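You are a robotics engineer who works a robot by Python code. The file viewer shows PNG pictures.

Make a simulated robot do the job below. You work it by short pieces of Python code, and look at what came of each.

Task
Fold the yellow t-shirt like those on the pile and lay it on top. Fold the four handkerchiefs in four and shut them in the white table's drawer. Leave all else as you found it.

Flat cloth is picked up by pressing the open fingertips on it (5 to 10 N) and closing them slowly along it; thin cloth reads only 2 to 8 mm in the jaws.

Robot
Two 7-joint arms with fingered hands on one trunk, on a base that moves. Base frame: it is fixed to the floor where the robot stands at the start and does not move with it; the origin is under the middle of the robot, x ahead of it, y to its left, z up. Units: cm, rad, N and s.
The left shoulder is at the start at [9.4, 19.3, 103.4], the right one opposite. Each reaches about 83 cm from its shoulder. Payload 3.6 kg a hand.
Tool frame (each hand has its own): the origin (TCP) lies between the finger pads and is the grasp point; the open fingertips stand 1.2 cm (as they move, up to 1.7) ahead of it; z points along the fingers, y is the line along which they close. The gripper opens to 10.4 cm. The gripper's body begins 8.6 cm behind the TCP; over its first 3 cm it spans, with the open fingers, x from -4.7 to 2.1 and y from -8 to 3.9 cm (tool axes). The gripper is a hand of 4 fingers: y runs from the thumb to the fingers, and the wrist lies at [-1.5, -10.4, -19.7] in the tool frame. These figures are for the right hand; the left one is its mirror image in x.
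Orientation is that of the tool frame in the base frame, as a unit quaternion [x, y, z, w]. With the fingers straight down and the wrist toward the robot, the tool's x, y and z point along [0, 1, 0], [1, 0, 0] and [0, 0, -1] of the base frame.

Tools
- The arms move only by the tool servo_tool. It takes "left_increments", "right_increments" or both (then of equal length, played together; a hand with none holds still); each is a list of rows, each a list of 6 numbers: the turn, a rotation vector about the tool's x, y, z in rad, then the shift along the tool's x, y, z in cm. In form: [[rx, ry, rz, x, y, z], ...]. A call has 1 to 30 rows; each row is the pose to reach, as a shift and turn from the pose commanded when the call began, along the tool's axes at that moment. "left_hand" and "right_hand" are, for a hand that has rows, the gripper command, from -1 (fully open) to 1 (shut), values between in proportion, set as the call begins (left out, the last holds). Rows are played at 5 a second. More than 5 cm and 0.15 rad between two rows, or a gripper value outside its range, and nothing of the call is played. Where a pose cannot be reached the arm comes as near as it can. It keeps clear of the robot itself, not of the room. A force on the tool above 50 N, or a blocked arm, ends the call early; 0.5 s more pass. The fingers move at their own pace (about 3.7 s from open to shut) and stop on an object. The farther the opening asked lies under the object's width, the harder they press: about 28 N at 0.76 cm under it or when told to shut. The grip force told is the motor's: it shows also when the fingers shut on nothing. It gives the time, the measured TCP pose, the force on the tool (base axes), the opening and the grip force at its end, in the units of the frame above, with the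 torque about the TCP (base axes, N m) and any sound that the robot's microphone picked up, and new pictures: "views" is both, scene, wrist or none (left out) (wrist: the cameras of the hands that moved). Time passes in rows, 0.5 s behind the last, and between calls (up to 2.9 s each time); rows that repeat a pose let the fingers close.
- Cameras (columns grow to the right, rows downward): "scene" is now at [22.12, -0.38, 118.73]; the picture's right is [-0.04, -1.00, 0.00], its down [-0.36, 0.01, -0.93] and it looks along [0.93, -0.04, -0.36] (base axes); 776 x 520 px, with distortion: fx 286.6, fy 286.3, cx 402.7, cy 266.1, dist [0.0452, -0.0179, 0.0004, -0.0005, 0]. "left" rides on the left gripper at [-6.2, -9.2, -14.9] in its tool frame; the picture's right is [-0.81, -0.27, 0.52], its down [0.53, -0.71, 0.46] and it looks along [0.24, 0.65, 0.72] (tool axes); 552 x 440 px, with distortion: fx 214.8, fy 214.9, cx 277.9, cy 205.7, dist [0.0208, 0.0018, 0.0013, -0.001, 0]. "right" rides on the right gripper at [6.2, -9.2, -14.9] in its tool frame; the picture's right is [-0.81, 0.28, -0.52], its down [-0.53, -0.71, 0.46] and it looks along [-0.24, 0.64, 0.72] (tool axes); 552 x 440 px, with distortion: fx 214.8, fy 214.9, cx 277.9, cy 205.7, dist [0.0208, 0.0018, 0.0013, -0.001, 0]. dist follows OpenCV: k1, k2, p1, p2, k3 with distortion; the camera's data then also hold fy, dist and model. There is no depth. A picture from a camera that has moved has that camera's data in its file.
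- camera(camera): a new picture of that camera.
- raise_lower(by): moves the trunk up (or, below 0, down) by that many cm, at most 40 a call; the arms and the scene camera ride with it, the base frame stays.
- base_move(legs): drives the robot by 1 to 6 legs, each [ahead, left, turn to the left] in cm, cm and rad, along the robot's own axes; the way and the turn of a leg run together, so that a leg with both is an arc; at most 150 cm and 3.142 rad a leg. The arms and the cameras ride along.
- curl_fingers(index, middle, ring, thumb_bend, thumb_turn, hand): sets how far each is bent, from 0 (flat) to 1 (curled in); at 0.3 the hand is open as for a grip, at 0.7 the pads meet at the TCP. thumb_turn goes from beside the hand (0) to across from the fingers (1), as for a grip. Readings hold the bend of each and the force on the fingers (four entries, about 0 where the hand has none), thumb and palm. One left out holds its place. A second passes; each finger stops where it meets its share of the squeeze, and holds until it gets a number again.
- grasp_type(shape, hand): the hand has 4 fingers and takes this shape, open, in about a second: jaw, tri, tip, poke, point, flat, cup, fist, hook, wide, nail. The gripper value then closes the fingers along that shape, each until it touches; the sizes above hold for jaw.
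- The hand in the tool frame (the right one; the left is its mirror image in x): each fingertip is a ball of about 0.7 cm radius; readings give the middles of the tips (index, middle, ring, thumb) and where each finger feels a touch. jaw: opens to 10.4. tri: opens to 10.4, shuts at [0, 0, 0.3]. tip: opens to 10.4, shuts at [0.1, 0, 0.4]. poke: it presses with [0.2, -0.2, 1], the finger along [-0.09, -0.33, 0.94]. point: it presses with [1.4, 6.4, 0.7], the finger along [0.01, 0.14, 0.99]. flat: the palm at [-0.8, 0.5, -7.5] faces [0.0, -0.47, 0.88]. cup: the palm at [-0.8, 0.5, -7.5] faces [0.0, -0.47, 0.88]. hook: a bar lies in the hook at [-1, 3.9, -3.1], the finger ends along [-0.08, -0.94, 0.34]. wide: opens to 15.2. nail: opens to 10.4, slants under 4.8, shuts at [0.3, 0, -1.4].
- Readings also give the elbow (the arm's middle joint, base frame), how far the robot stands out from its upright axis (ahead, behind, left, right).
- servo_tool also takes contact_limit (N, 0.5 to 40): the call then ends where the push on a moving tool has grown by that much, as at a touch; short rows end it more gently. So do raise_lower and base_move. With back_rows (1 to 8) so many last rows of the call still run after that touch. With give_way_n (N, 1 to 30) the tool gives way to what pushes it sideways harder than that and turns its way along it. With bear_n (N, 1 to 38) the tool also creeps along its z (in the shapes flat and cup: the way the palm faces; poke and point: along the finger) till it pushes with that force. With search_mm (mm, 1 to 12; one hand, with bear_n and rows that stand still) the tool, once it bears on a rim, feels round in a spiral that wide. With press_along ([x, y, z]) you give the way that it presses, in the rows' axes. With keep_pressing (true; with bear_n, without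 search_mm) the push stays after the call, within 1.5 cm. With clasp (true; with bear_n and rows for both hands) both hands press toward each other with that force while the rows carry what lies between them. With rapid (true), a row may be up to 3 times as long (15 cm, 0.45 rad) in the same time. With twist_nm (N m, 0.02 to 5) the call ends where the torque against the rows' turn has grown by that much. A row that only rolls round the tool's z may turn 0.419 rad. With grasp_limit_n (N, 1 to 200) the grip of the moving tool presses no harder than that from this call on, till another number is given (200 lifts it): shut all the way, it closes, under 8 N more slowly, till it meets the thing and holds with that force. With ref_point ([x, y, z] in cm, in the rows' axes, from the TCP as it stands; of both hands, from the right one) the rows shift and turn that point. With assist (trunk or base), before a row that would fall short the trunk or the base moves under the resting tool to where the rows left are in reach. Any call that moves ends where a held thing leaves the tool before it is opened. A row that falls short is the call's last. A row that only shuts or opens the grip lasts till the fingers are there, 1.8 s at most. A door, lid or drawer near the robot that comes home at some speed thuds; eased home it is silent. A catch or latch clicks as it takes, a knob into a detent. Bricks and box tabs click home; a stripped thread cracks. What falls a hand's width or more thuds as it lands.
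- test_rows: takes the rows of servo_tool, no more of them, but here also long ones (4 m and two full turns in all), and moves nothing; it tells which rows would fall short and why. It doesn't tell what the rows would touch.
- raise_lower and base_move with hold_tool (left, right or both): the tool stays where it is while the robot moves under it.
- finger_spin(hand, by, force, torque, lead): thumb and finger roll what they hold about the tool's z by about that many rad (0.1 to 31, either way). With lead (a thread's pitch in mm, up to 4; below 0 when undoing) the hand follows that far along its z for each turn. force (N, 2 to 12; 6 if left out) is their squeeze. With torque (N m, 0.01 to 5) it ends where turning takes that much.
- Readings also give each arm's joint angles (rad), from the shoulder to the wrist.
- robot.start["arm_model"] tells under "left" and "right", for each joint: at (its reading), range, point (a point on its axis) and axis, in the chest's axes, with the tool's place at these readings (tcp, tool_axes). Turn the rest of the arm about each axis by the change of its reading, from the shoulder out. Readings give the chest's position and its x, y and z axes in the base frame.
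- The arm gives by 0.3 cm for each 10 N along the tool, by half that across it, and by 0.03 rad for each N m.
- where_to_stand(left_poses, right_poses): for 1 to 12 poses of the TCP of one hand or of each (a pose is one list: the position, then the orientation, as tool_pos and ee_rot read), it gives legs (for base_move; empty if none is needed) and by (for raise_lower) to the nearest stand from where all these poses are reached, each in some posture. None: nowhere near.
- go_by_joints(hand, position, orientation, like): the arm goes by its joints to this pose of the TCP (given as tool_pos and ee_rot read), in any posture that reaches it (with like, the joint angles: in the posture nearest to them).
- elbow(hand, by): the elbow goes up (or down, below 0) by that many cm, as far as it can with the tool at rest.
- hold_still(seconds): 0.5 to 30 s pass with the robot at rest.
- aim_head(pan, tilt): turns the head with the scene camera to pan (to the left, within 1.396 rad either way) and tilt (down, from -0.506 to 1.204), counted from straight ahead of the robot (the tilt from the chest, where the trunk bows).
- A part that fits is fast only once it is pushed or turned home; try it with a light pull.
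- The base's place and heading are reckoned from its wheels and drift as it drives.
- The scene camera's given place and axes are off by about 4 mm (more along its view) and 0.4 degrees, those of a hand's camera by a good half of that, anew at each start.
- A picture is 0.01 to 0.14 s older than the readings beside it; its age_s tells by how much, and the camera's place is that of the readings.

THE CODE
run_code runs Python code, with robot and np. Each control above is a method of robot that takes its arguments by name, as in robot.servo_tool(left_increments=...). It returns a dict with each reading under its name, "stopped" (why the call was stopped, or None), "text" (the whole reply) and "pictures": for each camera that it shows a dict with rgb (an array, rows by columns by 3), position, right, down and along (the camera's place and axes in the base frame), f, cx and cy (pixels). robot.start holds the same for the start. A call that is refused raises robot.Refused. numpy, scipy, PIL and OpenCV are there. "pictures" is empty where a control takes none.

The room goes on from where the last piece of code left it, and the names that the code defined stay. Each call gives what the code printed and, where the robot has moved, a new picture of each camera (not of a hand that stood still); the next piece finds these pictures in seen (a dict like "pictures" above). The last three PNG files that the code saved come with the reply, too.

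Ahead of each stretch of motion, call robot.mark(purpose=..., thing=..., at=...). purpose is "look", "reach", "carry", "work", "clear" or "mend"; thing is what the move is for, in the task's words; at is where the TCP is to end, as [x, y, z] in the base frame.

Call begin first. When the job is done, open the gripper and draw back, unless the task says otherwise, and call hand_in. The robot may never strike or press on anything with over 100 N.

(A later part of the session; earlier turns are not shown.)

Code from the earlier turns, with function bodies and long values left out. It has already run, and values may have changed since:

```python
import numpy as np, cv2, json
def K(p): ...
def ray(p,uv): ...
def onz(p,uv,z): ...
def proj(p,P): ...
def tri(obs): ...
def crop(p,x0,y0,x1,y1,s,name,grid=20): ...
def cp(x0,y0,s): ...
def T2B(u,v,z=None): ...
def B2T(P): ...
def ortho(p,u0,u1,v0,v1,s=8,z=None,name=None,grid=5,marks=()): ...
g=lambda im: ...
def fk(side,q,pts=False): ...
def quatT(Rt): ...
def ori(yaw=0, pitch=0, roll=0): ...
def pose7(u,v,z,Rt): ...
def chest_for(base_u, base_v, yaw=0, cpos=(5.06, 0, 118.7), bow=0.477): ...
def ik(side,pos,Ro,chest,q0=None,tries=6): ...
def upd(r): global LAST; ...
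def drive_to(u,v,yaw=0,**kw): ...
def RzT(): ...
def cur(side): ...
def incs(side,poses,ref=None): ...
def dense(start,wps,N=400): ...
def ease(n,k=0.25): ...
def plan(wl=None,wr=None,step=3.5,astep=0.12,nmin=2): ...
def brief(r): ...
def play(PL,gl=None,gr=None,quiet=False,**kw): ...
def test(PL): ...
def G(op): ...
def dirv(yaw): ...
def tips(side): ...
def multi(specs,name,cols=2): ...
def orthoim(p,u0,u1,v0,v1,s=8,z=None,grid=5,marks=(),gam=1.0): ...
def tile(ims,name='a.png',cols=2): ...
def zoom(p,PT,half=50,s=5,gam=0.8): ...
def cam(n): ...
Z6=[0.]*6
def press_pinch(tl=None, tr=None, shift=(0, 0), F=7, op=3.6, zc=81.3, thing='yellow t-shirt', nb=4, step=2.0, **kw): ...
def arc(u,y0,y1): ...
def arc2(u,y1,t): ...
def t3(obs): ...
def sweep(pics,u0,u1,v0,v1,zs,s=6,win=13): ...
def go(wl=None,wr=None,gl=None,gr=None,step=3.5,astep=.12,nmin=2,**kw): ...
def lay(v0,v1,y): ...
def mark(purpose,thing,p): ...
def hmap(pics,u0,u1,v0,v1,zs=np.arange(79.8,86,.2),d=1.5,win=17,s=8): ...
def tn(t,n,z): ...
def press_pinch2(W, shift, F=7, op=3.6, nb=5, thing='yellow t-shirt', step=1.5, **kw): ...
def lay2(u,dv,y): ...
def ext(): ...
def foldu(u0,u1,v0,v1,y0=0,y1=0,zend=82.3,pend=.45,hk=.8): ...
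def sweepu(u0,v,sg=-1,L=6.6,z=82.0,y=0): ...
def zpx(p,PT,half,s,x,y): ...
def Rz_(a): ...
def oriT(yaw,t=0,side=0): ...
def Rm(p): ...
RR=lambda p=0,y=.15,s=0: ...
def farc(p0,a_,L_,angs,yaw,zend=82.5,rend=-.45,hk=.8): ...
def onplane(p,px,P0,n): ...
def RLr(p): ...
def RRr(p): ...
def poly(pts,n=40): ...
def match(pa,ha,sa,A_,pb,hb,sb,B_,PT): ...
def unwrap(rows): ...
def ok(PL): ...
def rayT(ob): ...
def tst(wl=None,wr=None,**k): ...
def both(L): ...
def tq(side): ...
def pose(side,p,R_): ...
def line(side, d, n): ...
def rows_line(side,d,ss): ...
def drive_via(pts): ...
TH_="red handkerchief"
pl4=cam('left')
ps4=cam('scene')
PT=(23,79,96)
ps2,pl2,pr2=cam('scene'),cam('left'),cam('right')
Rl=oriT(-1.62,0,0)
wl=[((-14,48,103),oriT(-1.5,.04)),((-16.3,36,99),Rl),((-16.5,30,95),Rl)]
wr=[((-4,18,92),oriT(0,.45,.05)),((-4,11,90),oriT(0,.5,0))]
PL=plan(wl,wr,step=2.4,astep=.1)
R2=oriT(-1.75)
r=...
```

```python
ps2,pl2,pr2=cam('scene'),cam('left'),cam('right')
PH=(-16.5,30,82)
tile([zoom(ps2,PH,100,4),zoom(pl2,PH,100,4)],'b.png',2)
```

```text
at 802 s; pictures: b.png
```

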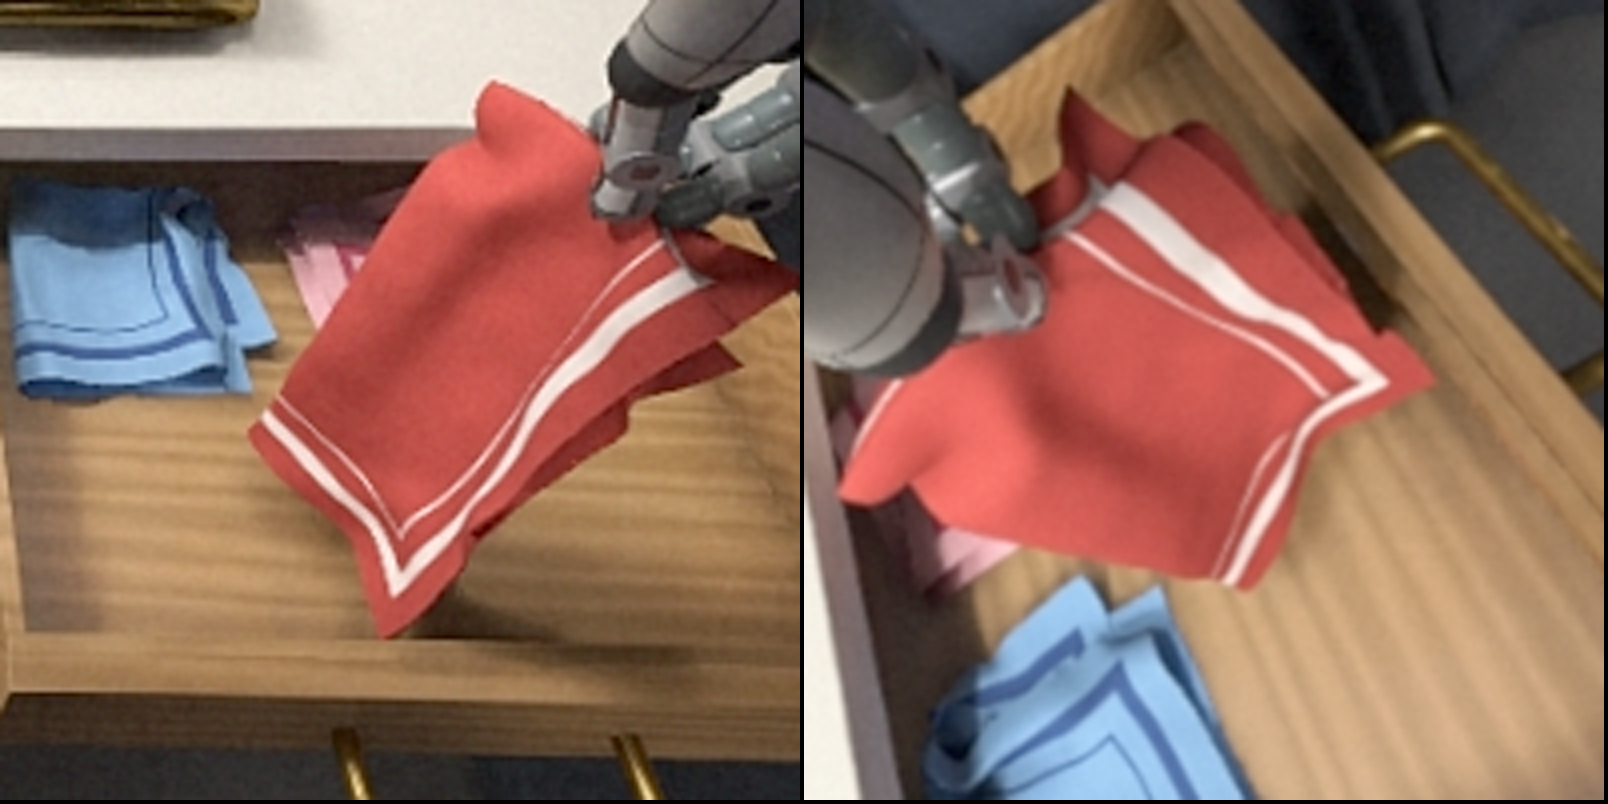

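```python
def T2(a,b): return t3([zpx(ps2,PH,100,4,*a),zpx(pl2,PH,100,4,b[0]-804,b[1])])
print('near bottom',T2((385,638),(1436,380)))
print('band near',T2((393,597),(1388,382)))
print('far bottom',T2((248,433),(1250,590)))
print('far top',T2((492,83),(842,497)))
print('near top band',T2((712,280),(1100,195)))
print('lower layer bulge',T2((742,365),(1195,122)))
```

```text
near bottom (array([-23.17,  30.22,  74.69]), [0.56, 0.56])
band near (array([-21.73,  29.76,  75.49]), [0.51, 0.51])
far bottom (array([-13.53,  33.44,  74.63]), [0.42, 0.42])
far top (array([-12.35,  32.44,  95.69]), [0.45, 0.45])
near top band (array([-19.3 ,  28.28,  94.12]), [0.81, 0.81])
lower layer bulge (array([-21.76,  27.64,  93.19]), [0.58, 0.58])
at 802 s; pictures: none, as the robot has not moved
```

```python
for yw in(-1.9,-1.85,-1.8,-1.75):
    Rl=oriT(yw,0,0)
    wl=[((-15.6,29,93.6),oriT((yw-1.62)/2-.05)),((-15.5,29.3,91.3),Rl),((-15.7,32.5,88),Rl),((-15.9,37.5,85.3),Rl),((-16,42,83.5),Rl)]
    if tst(wl+[((-16,38,80),Rl),((-16,34.5,73.2),oriT(-1.62))],None,step=2):break
else: raise RuntimeError
print(yw)
mark("work",TH_,wl[-1][0])
r=go(wl,None,step=1.4,astep=.07)
ps2,pl2,pr2=cam('scene'),cam('left'),cam('right')
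PH=(-16,37,75)
tile([zoom(ps2,PH,100,4),zoom(pl2,PH,133,3)],'b.png',2)
tile([orthoim(p,-28,-3,22,48,26,z=71.3) for p in(ps2,pl2)],'c.png',2)
```

```text
-1.9
t 806.4 stopped: None 
  l [-15.99  42.04  83.51] yaw -1.90 z [-0.  0. -1.] F [0.3, -0.7, -0.9] open 0.0 grip 28.0 ff [0.0, 0.0, 0.0, 0.0, 0.1, 0.0] elb [-21.  78. 107.]
  r [-4.05 11.03 90.03] yaw -0.00 z [ 0.47  0.   -0.88] F [0.0, -0.3, -0.7] open 3.0 grip 0.0 ff [0.0, 0.1, 0.1, 0.0, 0.0, 0.0] elb [-51.   7.  97.]
  > left joints allow a turn about the tool's z of: [1.745, -3.316]
  > stops so far: 2, the hardest at 61 N
at 807 s; pictures: scene, left, b.png, c.png
```

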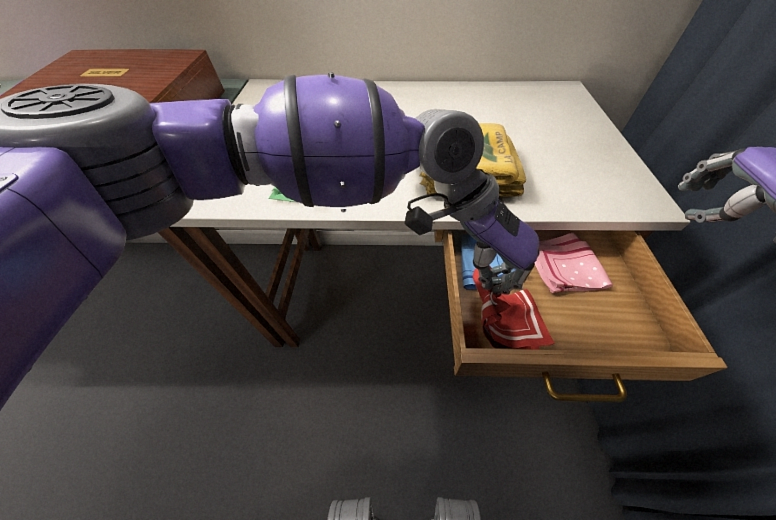

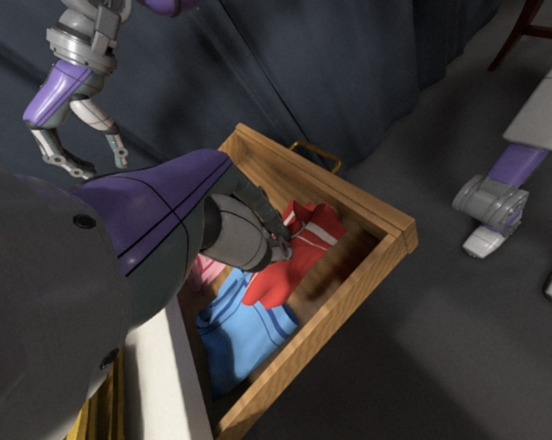

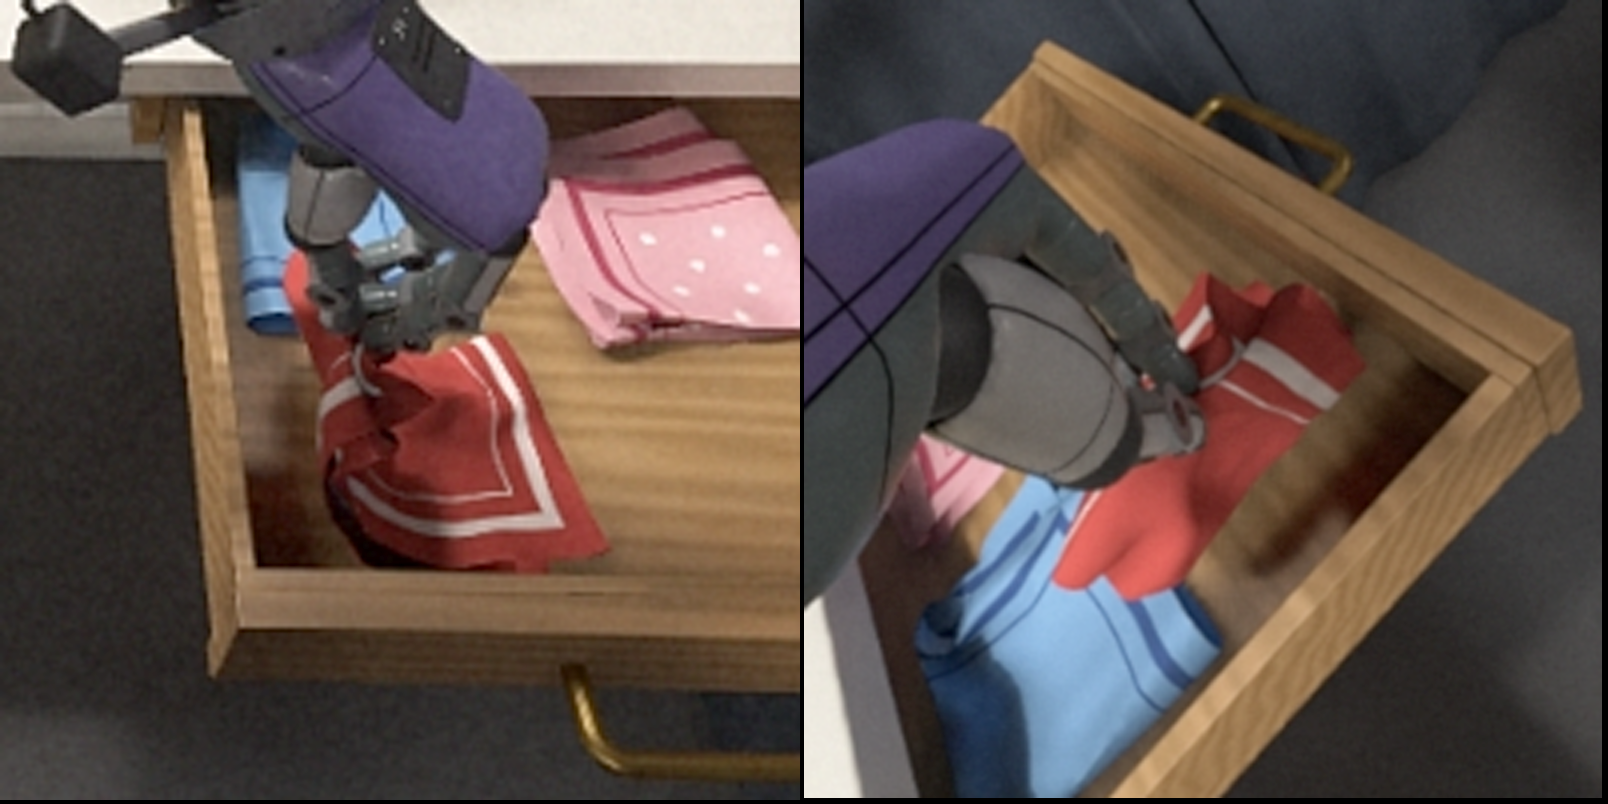

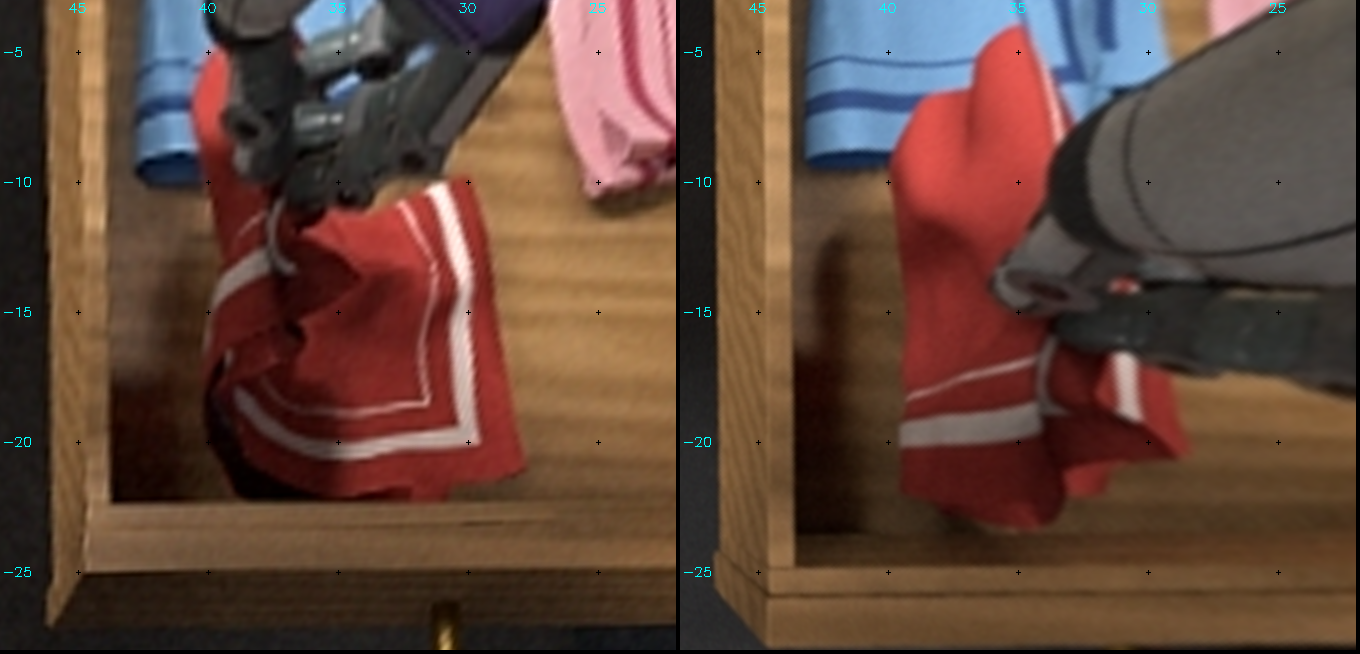

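```python
wl=[((-16.1,39,81),oriT(-1.83)),((-16.3,36,77.5),oriT(-1.7)),((-16.5,34,73.6),oriT(-1.58,-.05))]
mark("work",TH_,wl[-1][0])
r=go(wl,None,step=1.3,astep=.07)
ps2,pl2=cam('scene'),cam('left')
PH=(-16,35,72)
tile([zoom(ps2,PH,66,6),zoom(pl2,PH,133,3)],'b.png',2)
tile([orthoim(p,-28,-3,22,48,26,z=71.8) for p in(ps2,pl2)],'c.png',2)
```

```text
t 809.6 stopped: None 
  l [-16.49  33.94  73.67] yaw -1.58 z [-0.    0.04 -1.  ] F [0.4, -0.3, -0.6] open 0.0 grip 28.0 ff [0.1, 0.0, 0.1, 0.0, 0.0, 0.0] elb [-21.  70. 103.]
  r [-4.05 11.02 90.01] yaw -0.00 z [ 0.47  0.   -0.88] F [-0.1, -0.2, -0.9] open 3.0 grip 0.0 ff [0.1, 0.0, 0.0, 0.0, 0.1, 0.0] elb [-51.   7.  97.]
  > left joints allow a turn about the tool's z of: [0.873, 0.0]
  > stops so far: 2, the hardest at 61 N
at 810 s; pictures: scene, left, b.png, c.png
```

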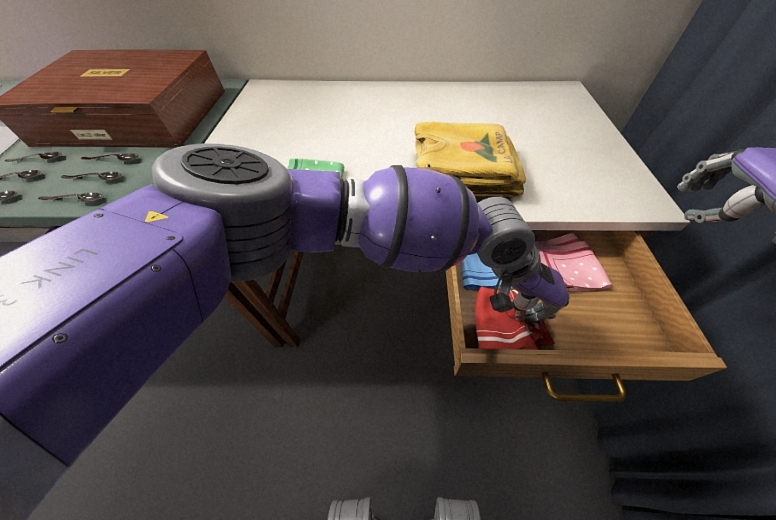

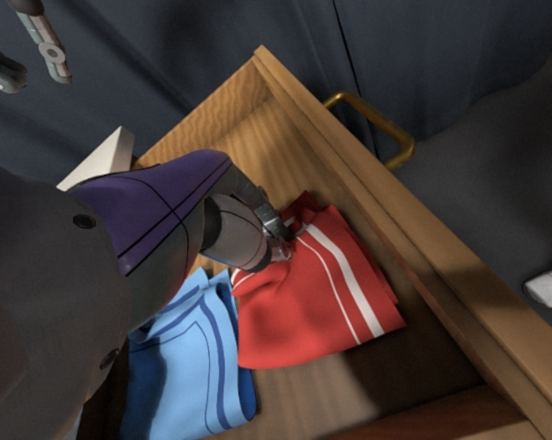

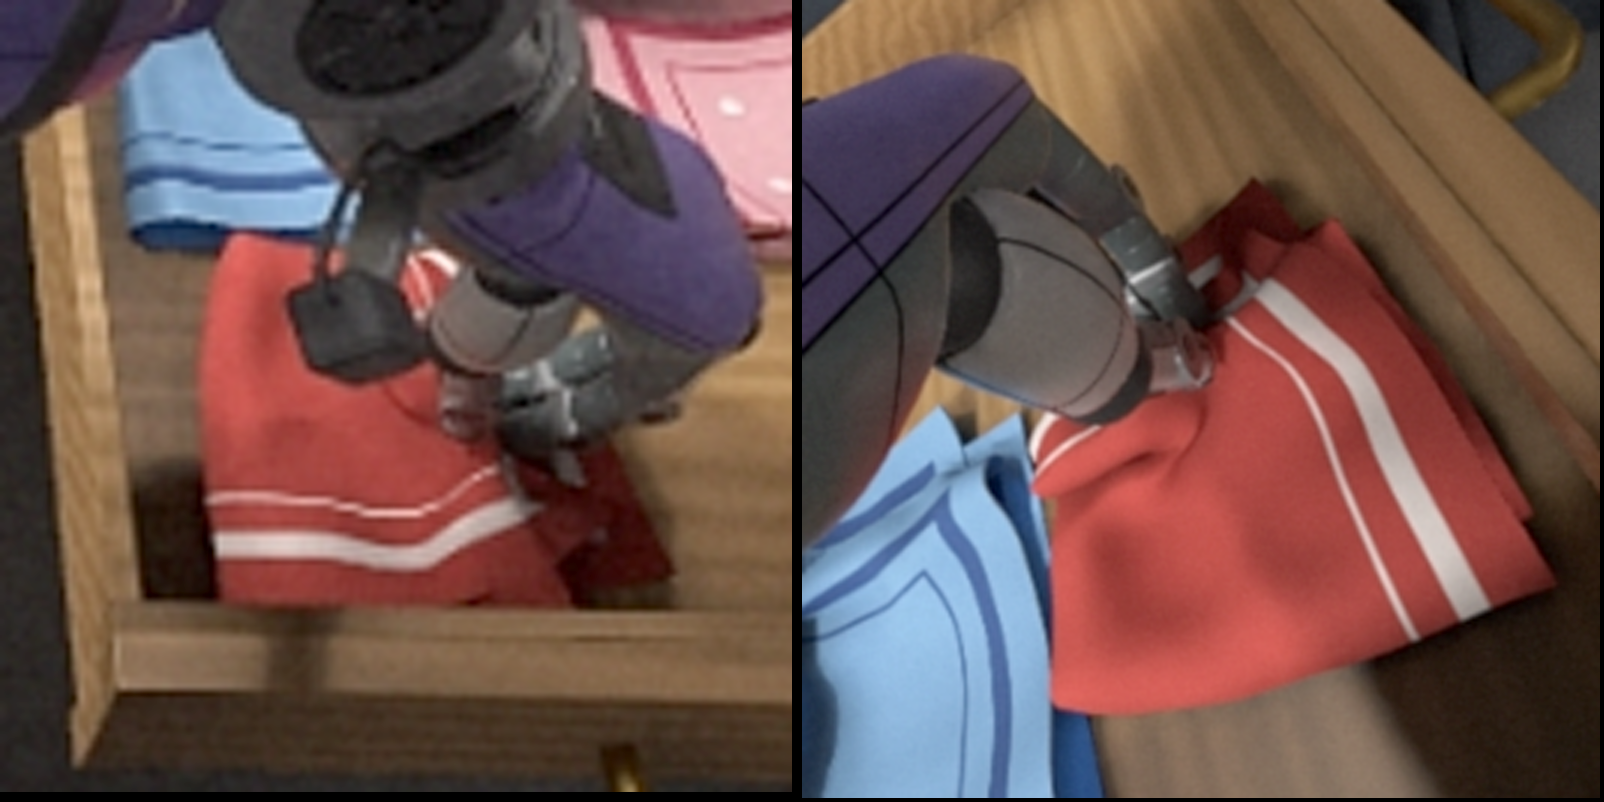

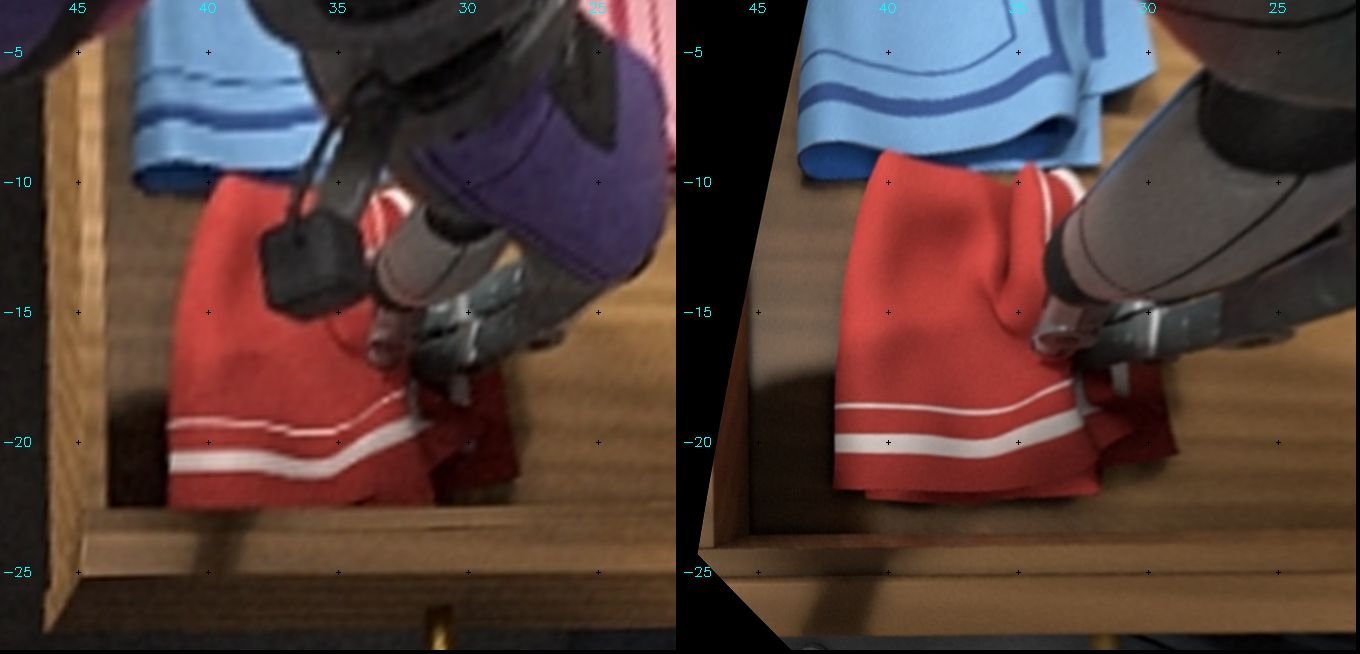

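```python
mark("clear",TH_,(-16,36,84))
r=upd(robot.servo_tool(left_increments=[[0,0,0,0,1.7*min(1,max(0,i-.3)/6),.45*min(1,(i+1)/2)] for i in range(7)],left_hand=G(3.8)));brief(r)
p0=cur('left')[0]
r=go([(p0+[0,0,3],oriT(-1.58)),((-16.5,35,81),oriT(-1.55)),((-16,43,87),oriT(-1.4))],None,step=2)
ps2,pl2=cam('scene'),cam('left')
tile([zoom(ps2,PH,66,6),zoom(pl2,PH,100,4)],'b.png',2)
tile([orthoim(p,-28,-3,22,48,26,z=72) for p in(ps2,pl2)],'c.png',2)
```

```text
t 811.4 stopped: None 
  l [-16.51  32.3   73.17] yaw -1.58 z [-0.    0.04 -1.  ] F [0.2, -0.4, -0.5] open 3.87 grip 0.1 ff [0.1, 0.0, 0.0, 0.0, 0.0, 0.0] elb [-23.  69.  99.]
  r [-4.05 11.03 90.06] yaw -0.00 z [ 0.47  0.   -0.88] F [-0.2, -0.2, -0.8] open 3.0 grip 0.1 ff [0.0, 0.0, 0.1, 0.0, 0.0, 0.0] elb [-51.   7.  97.]
  > left joints allow a turn about the tool's z of: [0.698, -1.745]
  > stops so far: 2, the hardest at 61 N
t 814.5 stopped: None 
  l [-15.96  42.98  86.96] yaw -1.40 z [ 0. -0. -1.] F [0.4, -0.5, -0.7] open 3.87 grip 0.1 ff [0.0, 0.0, 0.0, 0.1, 0.1, 0.0] elb [-22.  82. 105.]
  r [-4.06 11.02 90.02] yaw -0.00 z [ 0.47  0.   -0.88] F [-0.1, -0.2, -0.7] open 3.0 grip 0.0 ff [0.0, 0.1, 0.0, 0.0, 0.1, 0.1] elb [-51.   7.  97.]
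  > left joints allow a turn about the tool's z of: [2.443, -2.793]
  > stops so far: 2, the hardest at 61 N
at 814 s; pictures: scene, left, b.png, c.png
```

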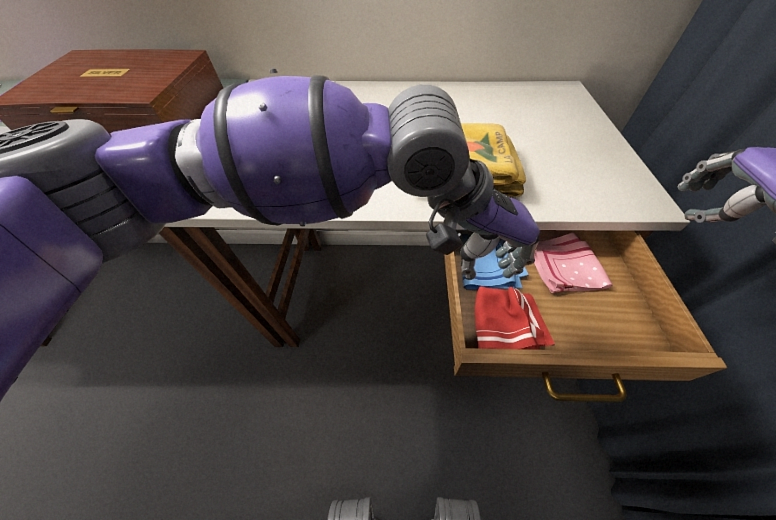

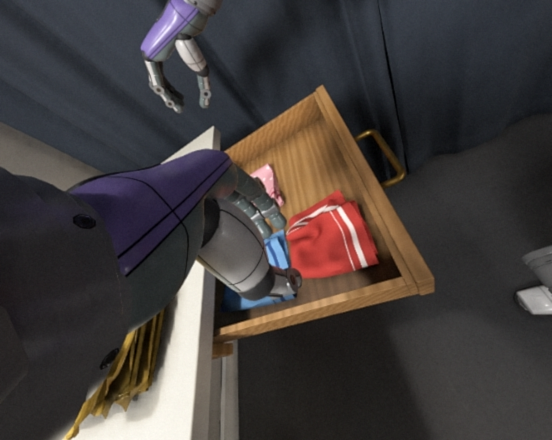

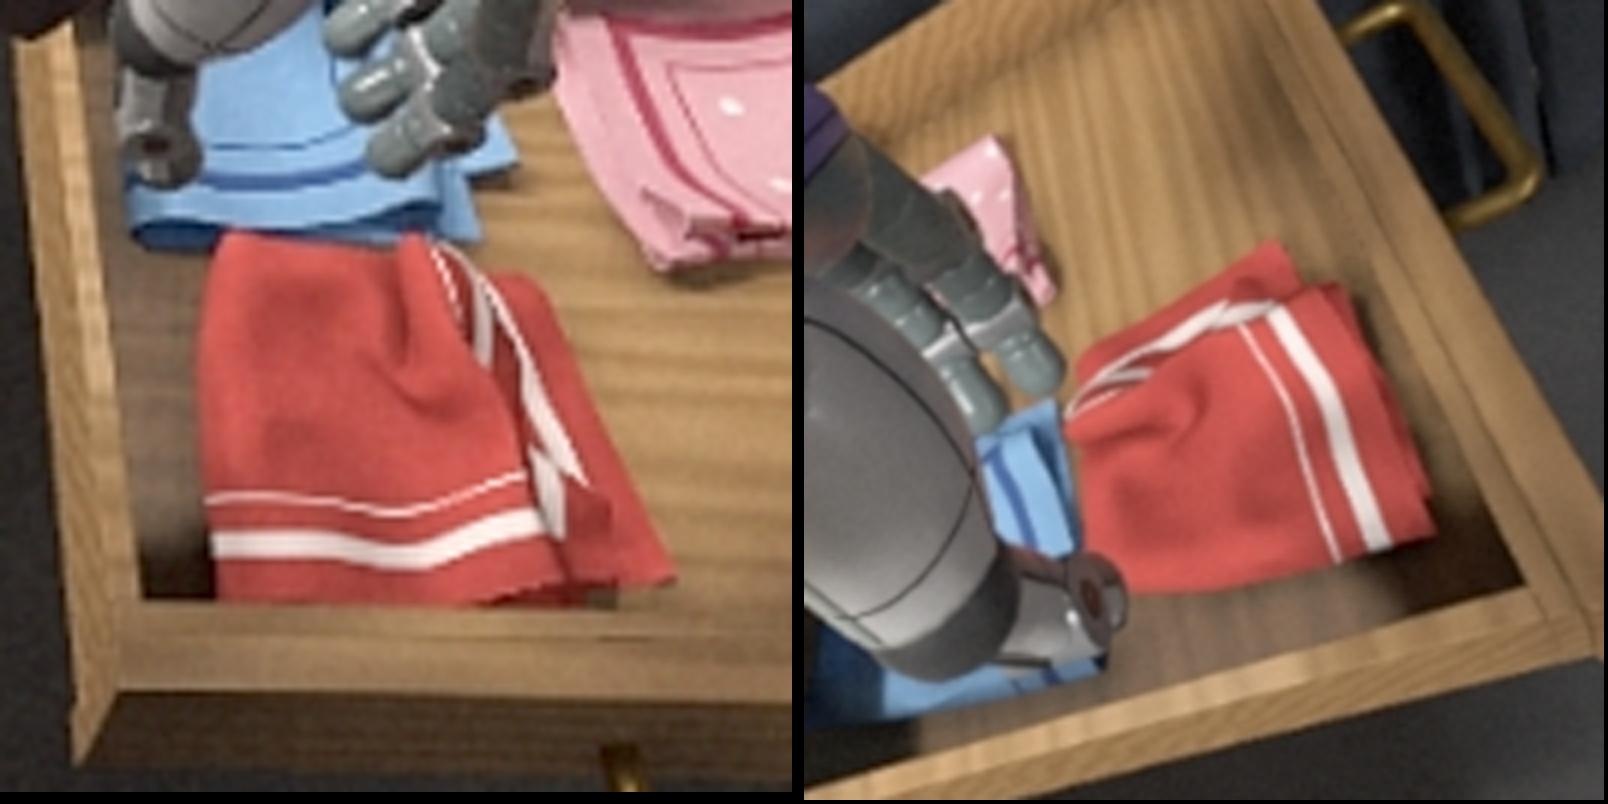

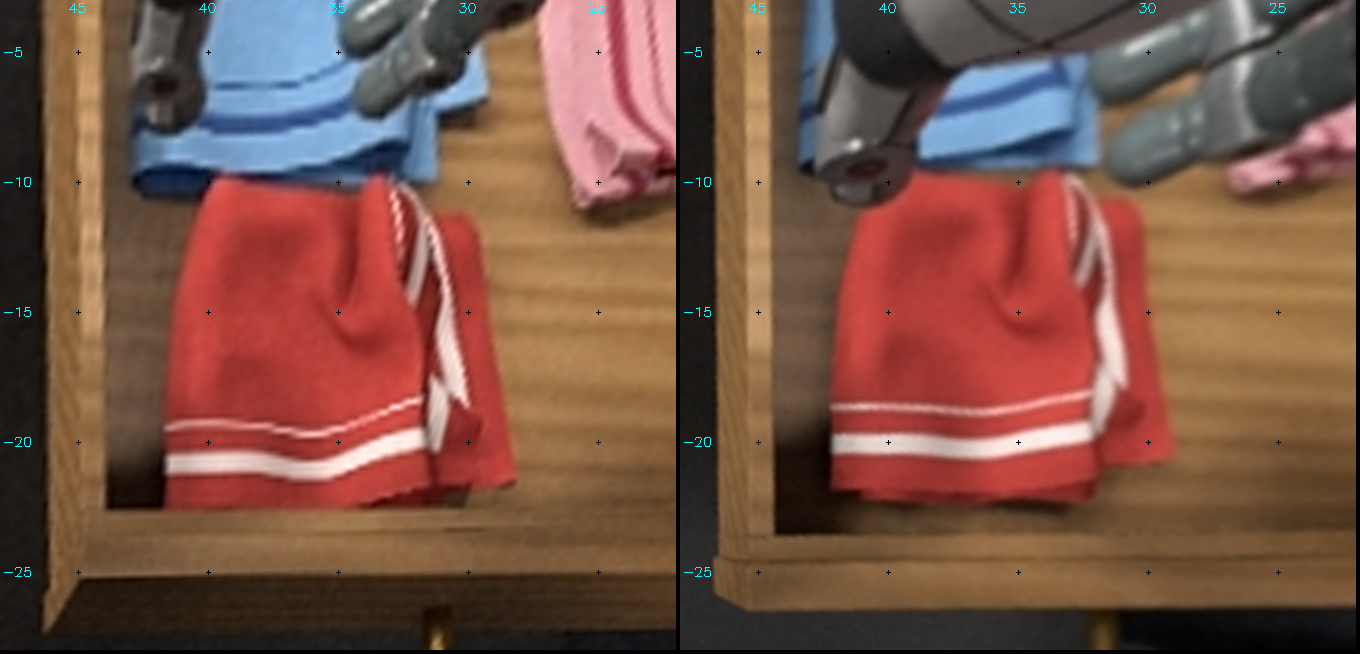

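```python
def T2b(a,b): return t3([zpx(ps2,PH,66,6,*a),zpx(pl2,PH,100,4,b[0]-804,b[1])])
print('red crest far',T2b((412,235),(1068,432)),'near',T2b((537,522),(1278,310)),'fold',T2b((212,545),(1380,549)))
TH_="green handkerchief"
for sd,u1 in[(.3,14.4),(.4,14.4),(.5,14.4),(.4,13.5)]:
    Ra=oriT(-1.7,0,sd);Rb_=oriT(-1.6,0,.1)
    wl=[((-8,64,90),oriT(-1.4,0,.1)),((8,75,87),Ra),((u1,76,81.7),Ra),((u1-8.7,76.5,81.7),Rb_)]
    print(sd,u1,tst(wl,None,step=3))
for pt in(.75,.9,1.05):
    Rr=oriT(0,pt,0)
    wr=[((-12,35,93),oriT(.1,.6,0)),((-12,60,88),oriT(.1,pt,0)),((-8,76,80),Rr),((-.6,76,80.3),Rr)]
    print(pt,tst([((-5,80,92),oriT(-1.5,0,.1)),((6,78,84),oriT(-1.6,0,.1))],wr,step=3))
```

```text
red crest far (array([-9.07, 32.98, 70.68]), [0.08, 0.08]) near (array([-19.47,  31.35,  70.75]), [0.15, 0.15]) fold (array([-19.62,  40.99,  68.72]), [0.21, 0.21])
TEST FAIL 33 rows: left hand would fall short: row 22, 23, 24, 25, 26, 27, 28 (row 22: the arm is stretched; short by 2.5 cm and 0.0 rad; another posture of the arm reaches the last pose; with assist the robot looks for a place from which the rows are in reach)
0.3 14.4 False
TEST FAIL 34 rows: left hand would fall short: row 22, 23, 24, 25, 26, 27, 28 (row 22: the arm is stretched; short by 1.7 cm and 0.0 rad; another posture of the arm reaches the last pose; with assist the robot looks for a place from which the rows are in reach)
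0.4 14.4 False
TEST FAIL 34 rows: left hand would fall short: row 23, 24, 25, 26, 27, 28 (row 23: the arm is stretched; short by 1.7 cm and 0.0 rad; another posture of the arm reaches the last pose; with assist the robot looks for a place from which the rows are in reach)
0.5 14.4 False
TEST FAIL 34 rows: left hand would fall short: row 22, 23, 24, 25, 26, 27 (row 22: the arm is stretched; short by 0.8 cm and 0.0 rad; another posture of the arm reaches the last pose; with assist the robot looks for a place from which the rows are in reach)
0.4 13.5 False
TEST FAIL 42 rows: right hand would fall short: row 9, 10, 11, 12, 13, 14, 15, 16, 17, 18, 19, 20, 21, 22, 23 (row 9: joint 4 at its end (1 is at the shoulder); short by 0.8 cm and 0.0 rad; another posture of the arm reaches the last pose; with assist the robot looks for a place from which the rows are in reach)
0.75 False
TEST FAIL 42 rows: right hand would fall short: row 9, 10, 11, 12, 13, 14, 15, 16, 17, 18, 19, 20, 21, 22, 23 (row 9: joint 4 at its end (1 is at the shoulder); short by 0.8 cm and 0.0 rad; another posture of the arm reaches the last pose; with assist the robot looks for a place from which the rows are in reach)
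0.9 False
TEST FAIL 42 rows: right hand would fall short: row 9, 10, 11, 12, 13, 14, 15, 16, 17, 18, 19, 20, 21, 22, 23 (row 9: joint 4 at its end (1 is at the shoulder); short by 0.9 cm and 0.0 rad; another posture of the arm reaches the last pose; with assist the robot looks for a place from which the rows are in reach)
1.05 False
at 814 s; pictures: scene
```

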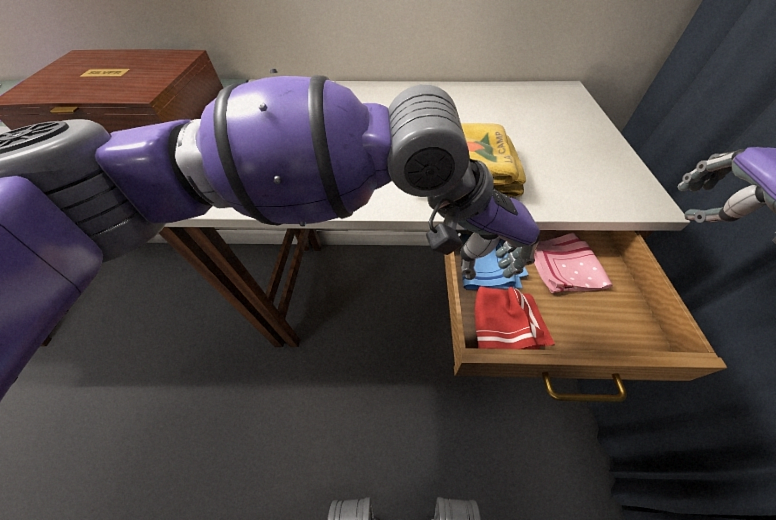

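```python
mark("reach",TH_,(-9,51,87))
r=drive_to(-52,62,yaw=.016)
ps2=cam('scene')
Ra=oriT(-1.7,0,.2);Rb_=oriT(-1.57,0,.05)
wl=[((-5,66,90),oriT(-1.4,0,.1)),((8,75,87),Ra),((14.4,76,81.7),Ra),((5.7,76.5,81.7),Rb_)]
print(tst(wl,None,step=3))
for pt in(.75,.9,1.05):
  for um in(0,-3):
    Rr=oriT(0,pt,0)
    wr=[((um,35,94),oriT(.1,.5,0)),((um-1,58,90),oriT(.1,.6,0)),((-7,74,81),Rr),((-.6,76,80.3),Rr)]
    print(pt,um,tst([((-5,80,92),oriT(-1.5,0,.1)),((6,78,84),oriT(-1.6,0,.1))],wr,step=3))
```

```text
base [-51.77  62.17] 0.016 None
True
0.75 0 True
TEST FAIL 33 rows: right hand would fall short: row 11, 12, 13, 14, 15, 16, 17, 18, 19, 20, 21, 22, 23, 24, 25, 26 (row 11: joint 4 at its end (1 is at the shoulder); short by 1.7 cm and 0.0 rad; another posture of the arm reaches the last pose; with assist the robot looks for a place from which the rows are in reach)
0.75 -3 False
0.9 0 True
TEST FAIL 32 rows: right hand would fall short: row 11, 12, 13, 14, 15, 16, 17, 18, 19, 20, 21, 22, 23, 24, 25, 26 (row 11: joint 4 at its end (1 is at the shoulder); short by 2.7 cm and 0.017 rad; another posture of the arm reaches the last pose; with assist the robot looks for a place from which the rows are in reach)
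0.9 -3 False
1.05 0 True
TEST FAIL 31 rows: right hand would fall short: row 11, 12, 13, 14, 15, 16, 17, 18, 19, 20, 21, 22, 23, 24, 25, 26 (row 11: joint 4 at its end (1 is at the shoulder); short by 1.4 cm and 0.0 rad; another posture of the arm reaches the last pose; with assist the robot looks for a place from which the rows are in reach)
1.05 -3 False
at 816 s; pictures: scene, right, left
```

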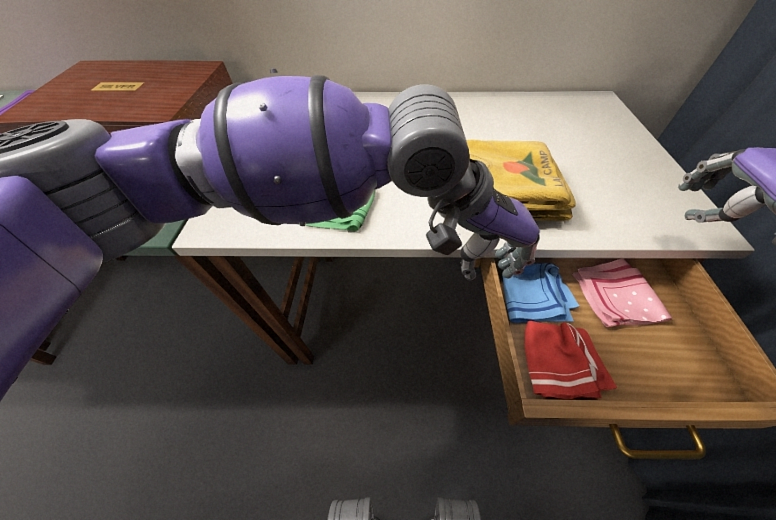

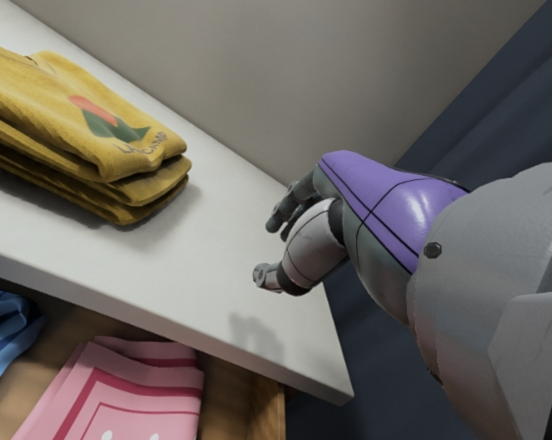

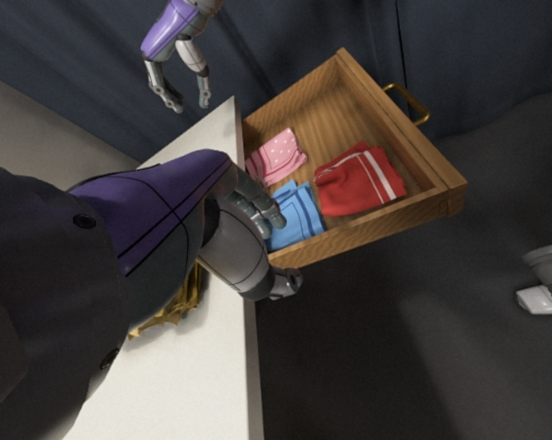

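```python
Ra=oriT(-1.7,0,.15)
wl=[((-4,66,90),oriT(-1.45,0,.05)),((8,75,88),Ra),((14,76,85.5),Ra)]
wr=[((1,35,94),oriT(.05,.5,0)),((0,52,93),oriT(.1,.55,0)),((-2,60,89),oriT(.1,.62,0))]
mark("reach",TH_,(14,76,81.7))
r=go(wl,wr,gl=G(3),gr=G(4.5),step=2.8)
ps2,pl2,pr2=cam('scene'),cam('left'),cam('right')
T_=tips('left');print(T_.round(1))
tile([orthoim(p,-3,22,64,88,24,z=80.5,marks=[t[:2] for t in T_]) for p in(ps2,pl2,pr2)],'c.png',3)
```

```text
t 821.3 stopped: None 
  l [14.01 75.92 85.49] yaw -1.70 z [ 0.15 -0.02 -0.99] F [0.5, -0.3, -0.6] open 2.85 grip 0.0 ff [0.0, 0.0, 0.0, 0.0, 0.0, 0.1] elb [-15.  91. 106.]
  r [-2.04 59.89 89.04] yaw 0.10 z [ 0.57  0.06 -0.82] F [-0.4, -0.2, -0.7] open 4.35 grip 0.2 ff [0.0, 0.0, 0.0, 0.0, 0.0, 0.0] elb [-32.  35.  83.]
  > left joints allow a turn about the tool's z of: [0.175, -3.665]
  > right joints allow a turn about the tool's z of: [1.396, -5.76]
  > stops so far: 2, the hardest at 61 N
[[13.2 73.8 85. ]
 [14.9 73.6 85.2]
 [16.5 73.3 85.8]
 [14.3 78.2 85.2]]
at 821 s; pictures: scene, right, left, c.png
```

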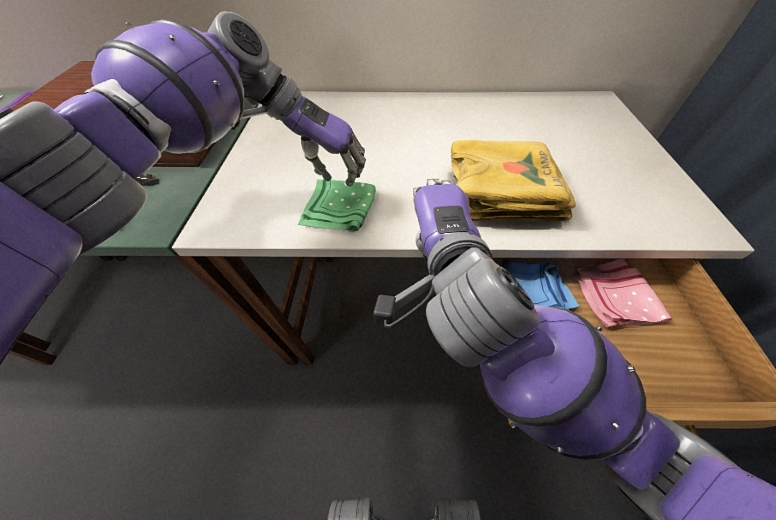

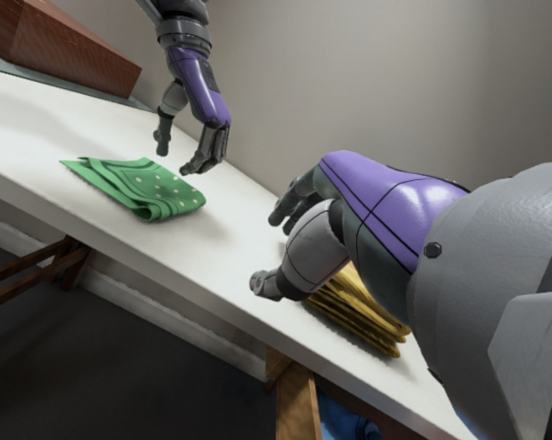

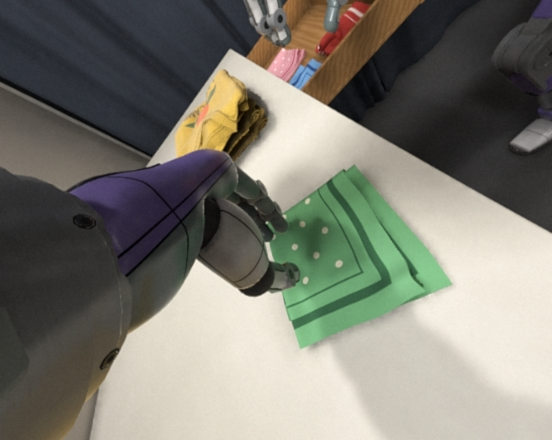

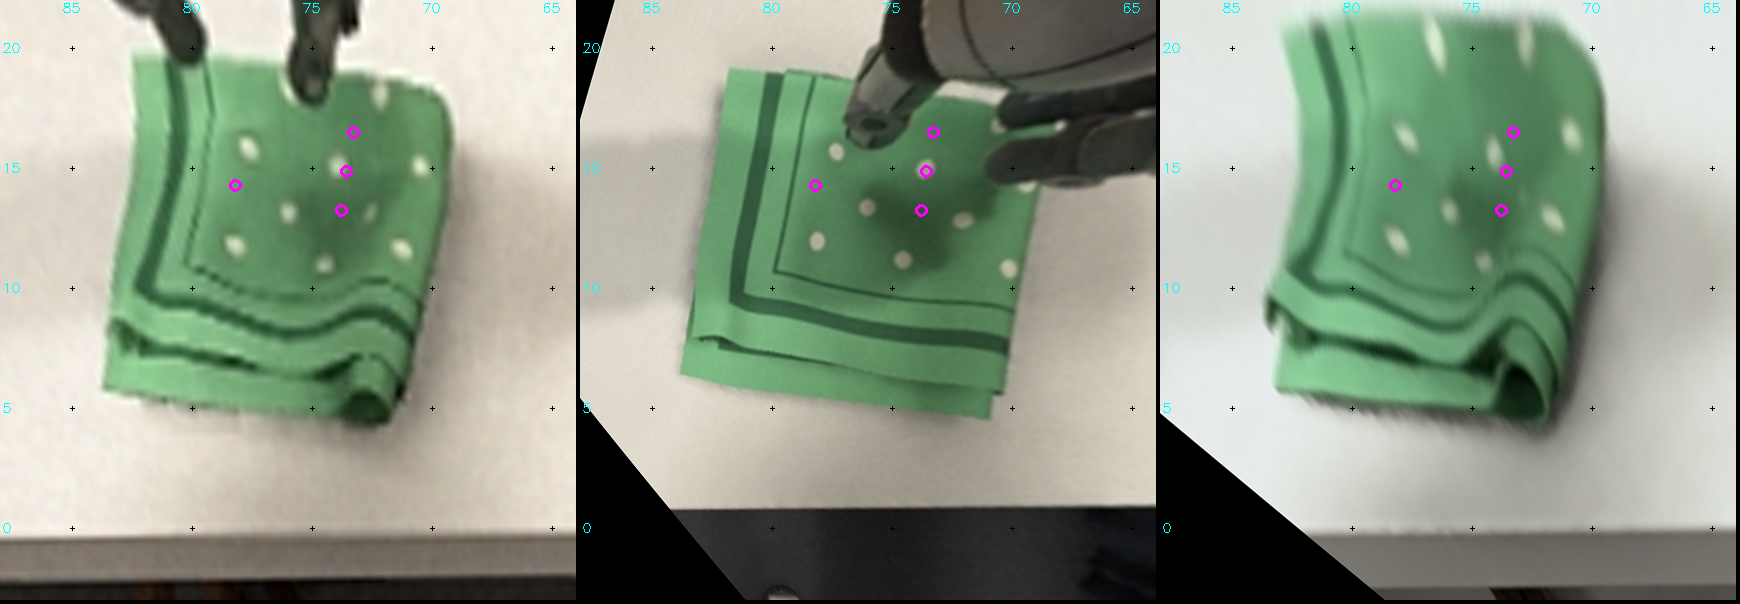

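```python
mark("reach",TH_,(15.3,75.5,81.7))
r=upd(robot.elbow(hand='right',by=14));print(B2T(r['right_elbow']).round(0),r['stopped'],r['right_wrist_force'])
Ra=oriT(-1.7,0.02,.1);Rb_=oriT(-1.57,0.02,.05)
wl=[((15.2,75.4,83.3),Ra),((15.3,75.3,82),Ra)]
if tst(wl+[((15.3,75.3,81.4),Ra),((5.5,76,81.4),Rb_)],None,step=2):
    r=go(wl,None,step=1.5,quiet=True);t0=tq('left')
    pa=[float(x) for x in cur('left')[1].T@[0,0,-1]]
    r=upd(robot.servo_tool(left_increments=[Z6]*4,bear_n=5,press_along=pa));brief(r)
    t1=tq('left');dT=t1[0]-t0[0];dF=t1[1]-t0[1];print(dT,dF)
    print('centre of push: du %.2f dv %.2f'%((-dT[1]*100-1.0*dF[0])/dF[2],(dT[0]*100-1.0*dF[1])/dF[2]))
    print(tips('left').round(2))
```

```text
[-20.  28.  97.] None [-0.4, -0.4, -0.8]
TEST FAIL 12 rows: left hand would fall short: row 3, 4, 5 (row 3: the arm is stretched; short by 0.8 cm and 0.017 rad; another posture of the arm reaches the last pose; with assist the robot looks for a place from which the rows are in reach)
at 823 s; pictures: scene
```

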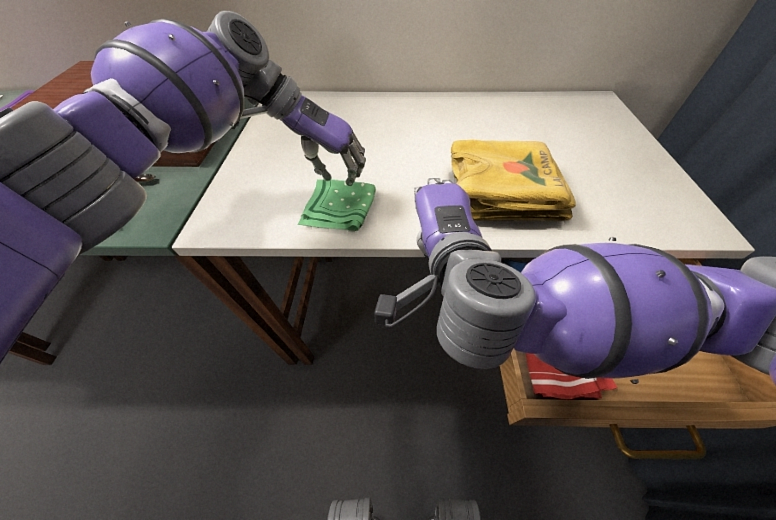

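```python
Ra=oriT(-1.7,0.06,.27);Rb_=oriT(-1.57,0.035,.05)
wl=[((15.1,75.4,83.3),Ra),((15.2,75.3,82.05),Ra)]
if tst(wl+[((15.2,75.3,81.3),Ra),((5.5,76,81.3),Rb_)],None,step=1.5):
    r=go(wl,None,step=1.5,astep=.06,quiet=True);t0=tq('left')
    pa=[float(x) for x in cur('left')[1].T@[0,0,-1]]
    r=upd(robot.servo_tool(left_increments=[Z6]*4,bear_n=5,press_along=pa));brief(r)
    t1=tq('left');dT=t1[0]-t0[0];dF=t1[1]-t0[1];print(dT,dF)
    print('centre of push: du %.2f dv %.2f'%((-dT[1]*100-1.0*dF[0])/dF[2],(dT[0]*100-1.0*dF[1])/dF[2]))
    print(tips('left').round(2))
```

```text
t 825.2 stopped: None 
  l [15.18 75.35 81.51] yaw -1.71 z [ 0.26 -0.09 -0.96] F [-0.9, 0.1, 5.4] open 2.88 grip 0.1 ff [0.0, 0.1, 0.0, 0.0, 0.1, 0.0] elb [-16.  91. 103.]
  r [-2.11 59.87 89.08] yaw 0.10 z [ 0.58  0.06 -0.81] F [-0.3, -0.1, -0.8] open 4.35 grip 0.1 ff [0.0, 0.1, 0.1, 0.0, 0.1, 0.0] elb [-21.  28.  97.]
  > left joints allow a turn about the tool's z of: [0.175, -0.873]
  > stops so far: 2, the hardest at 61 N
[ 0.09 -0.    0.02] [-0.94  0.83  6.2 ]
centre of push: du 0.16 dv 1.35
[[14.43 73.18 81.14]
 [16.02 72.99 81.53]
 [17.58 72.72 82.29]
 [15.53 77.6  81.05]]
at 825 s; pictures: scene, left
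```

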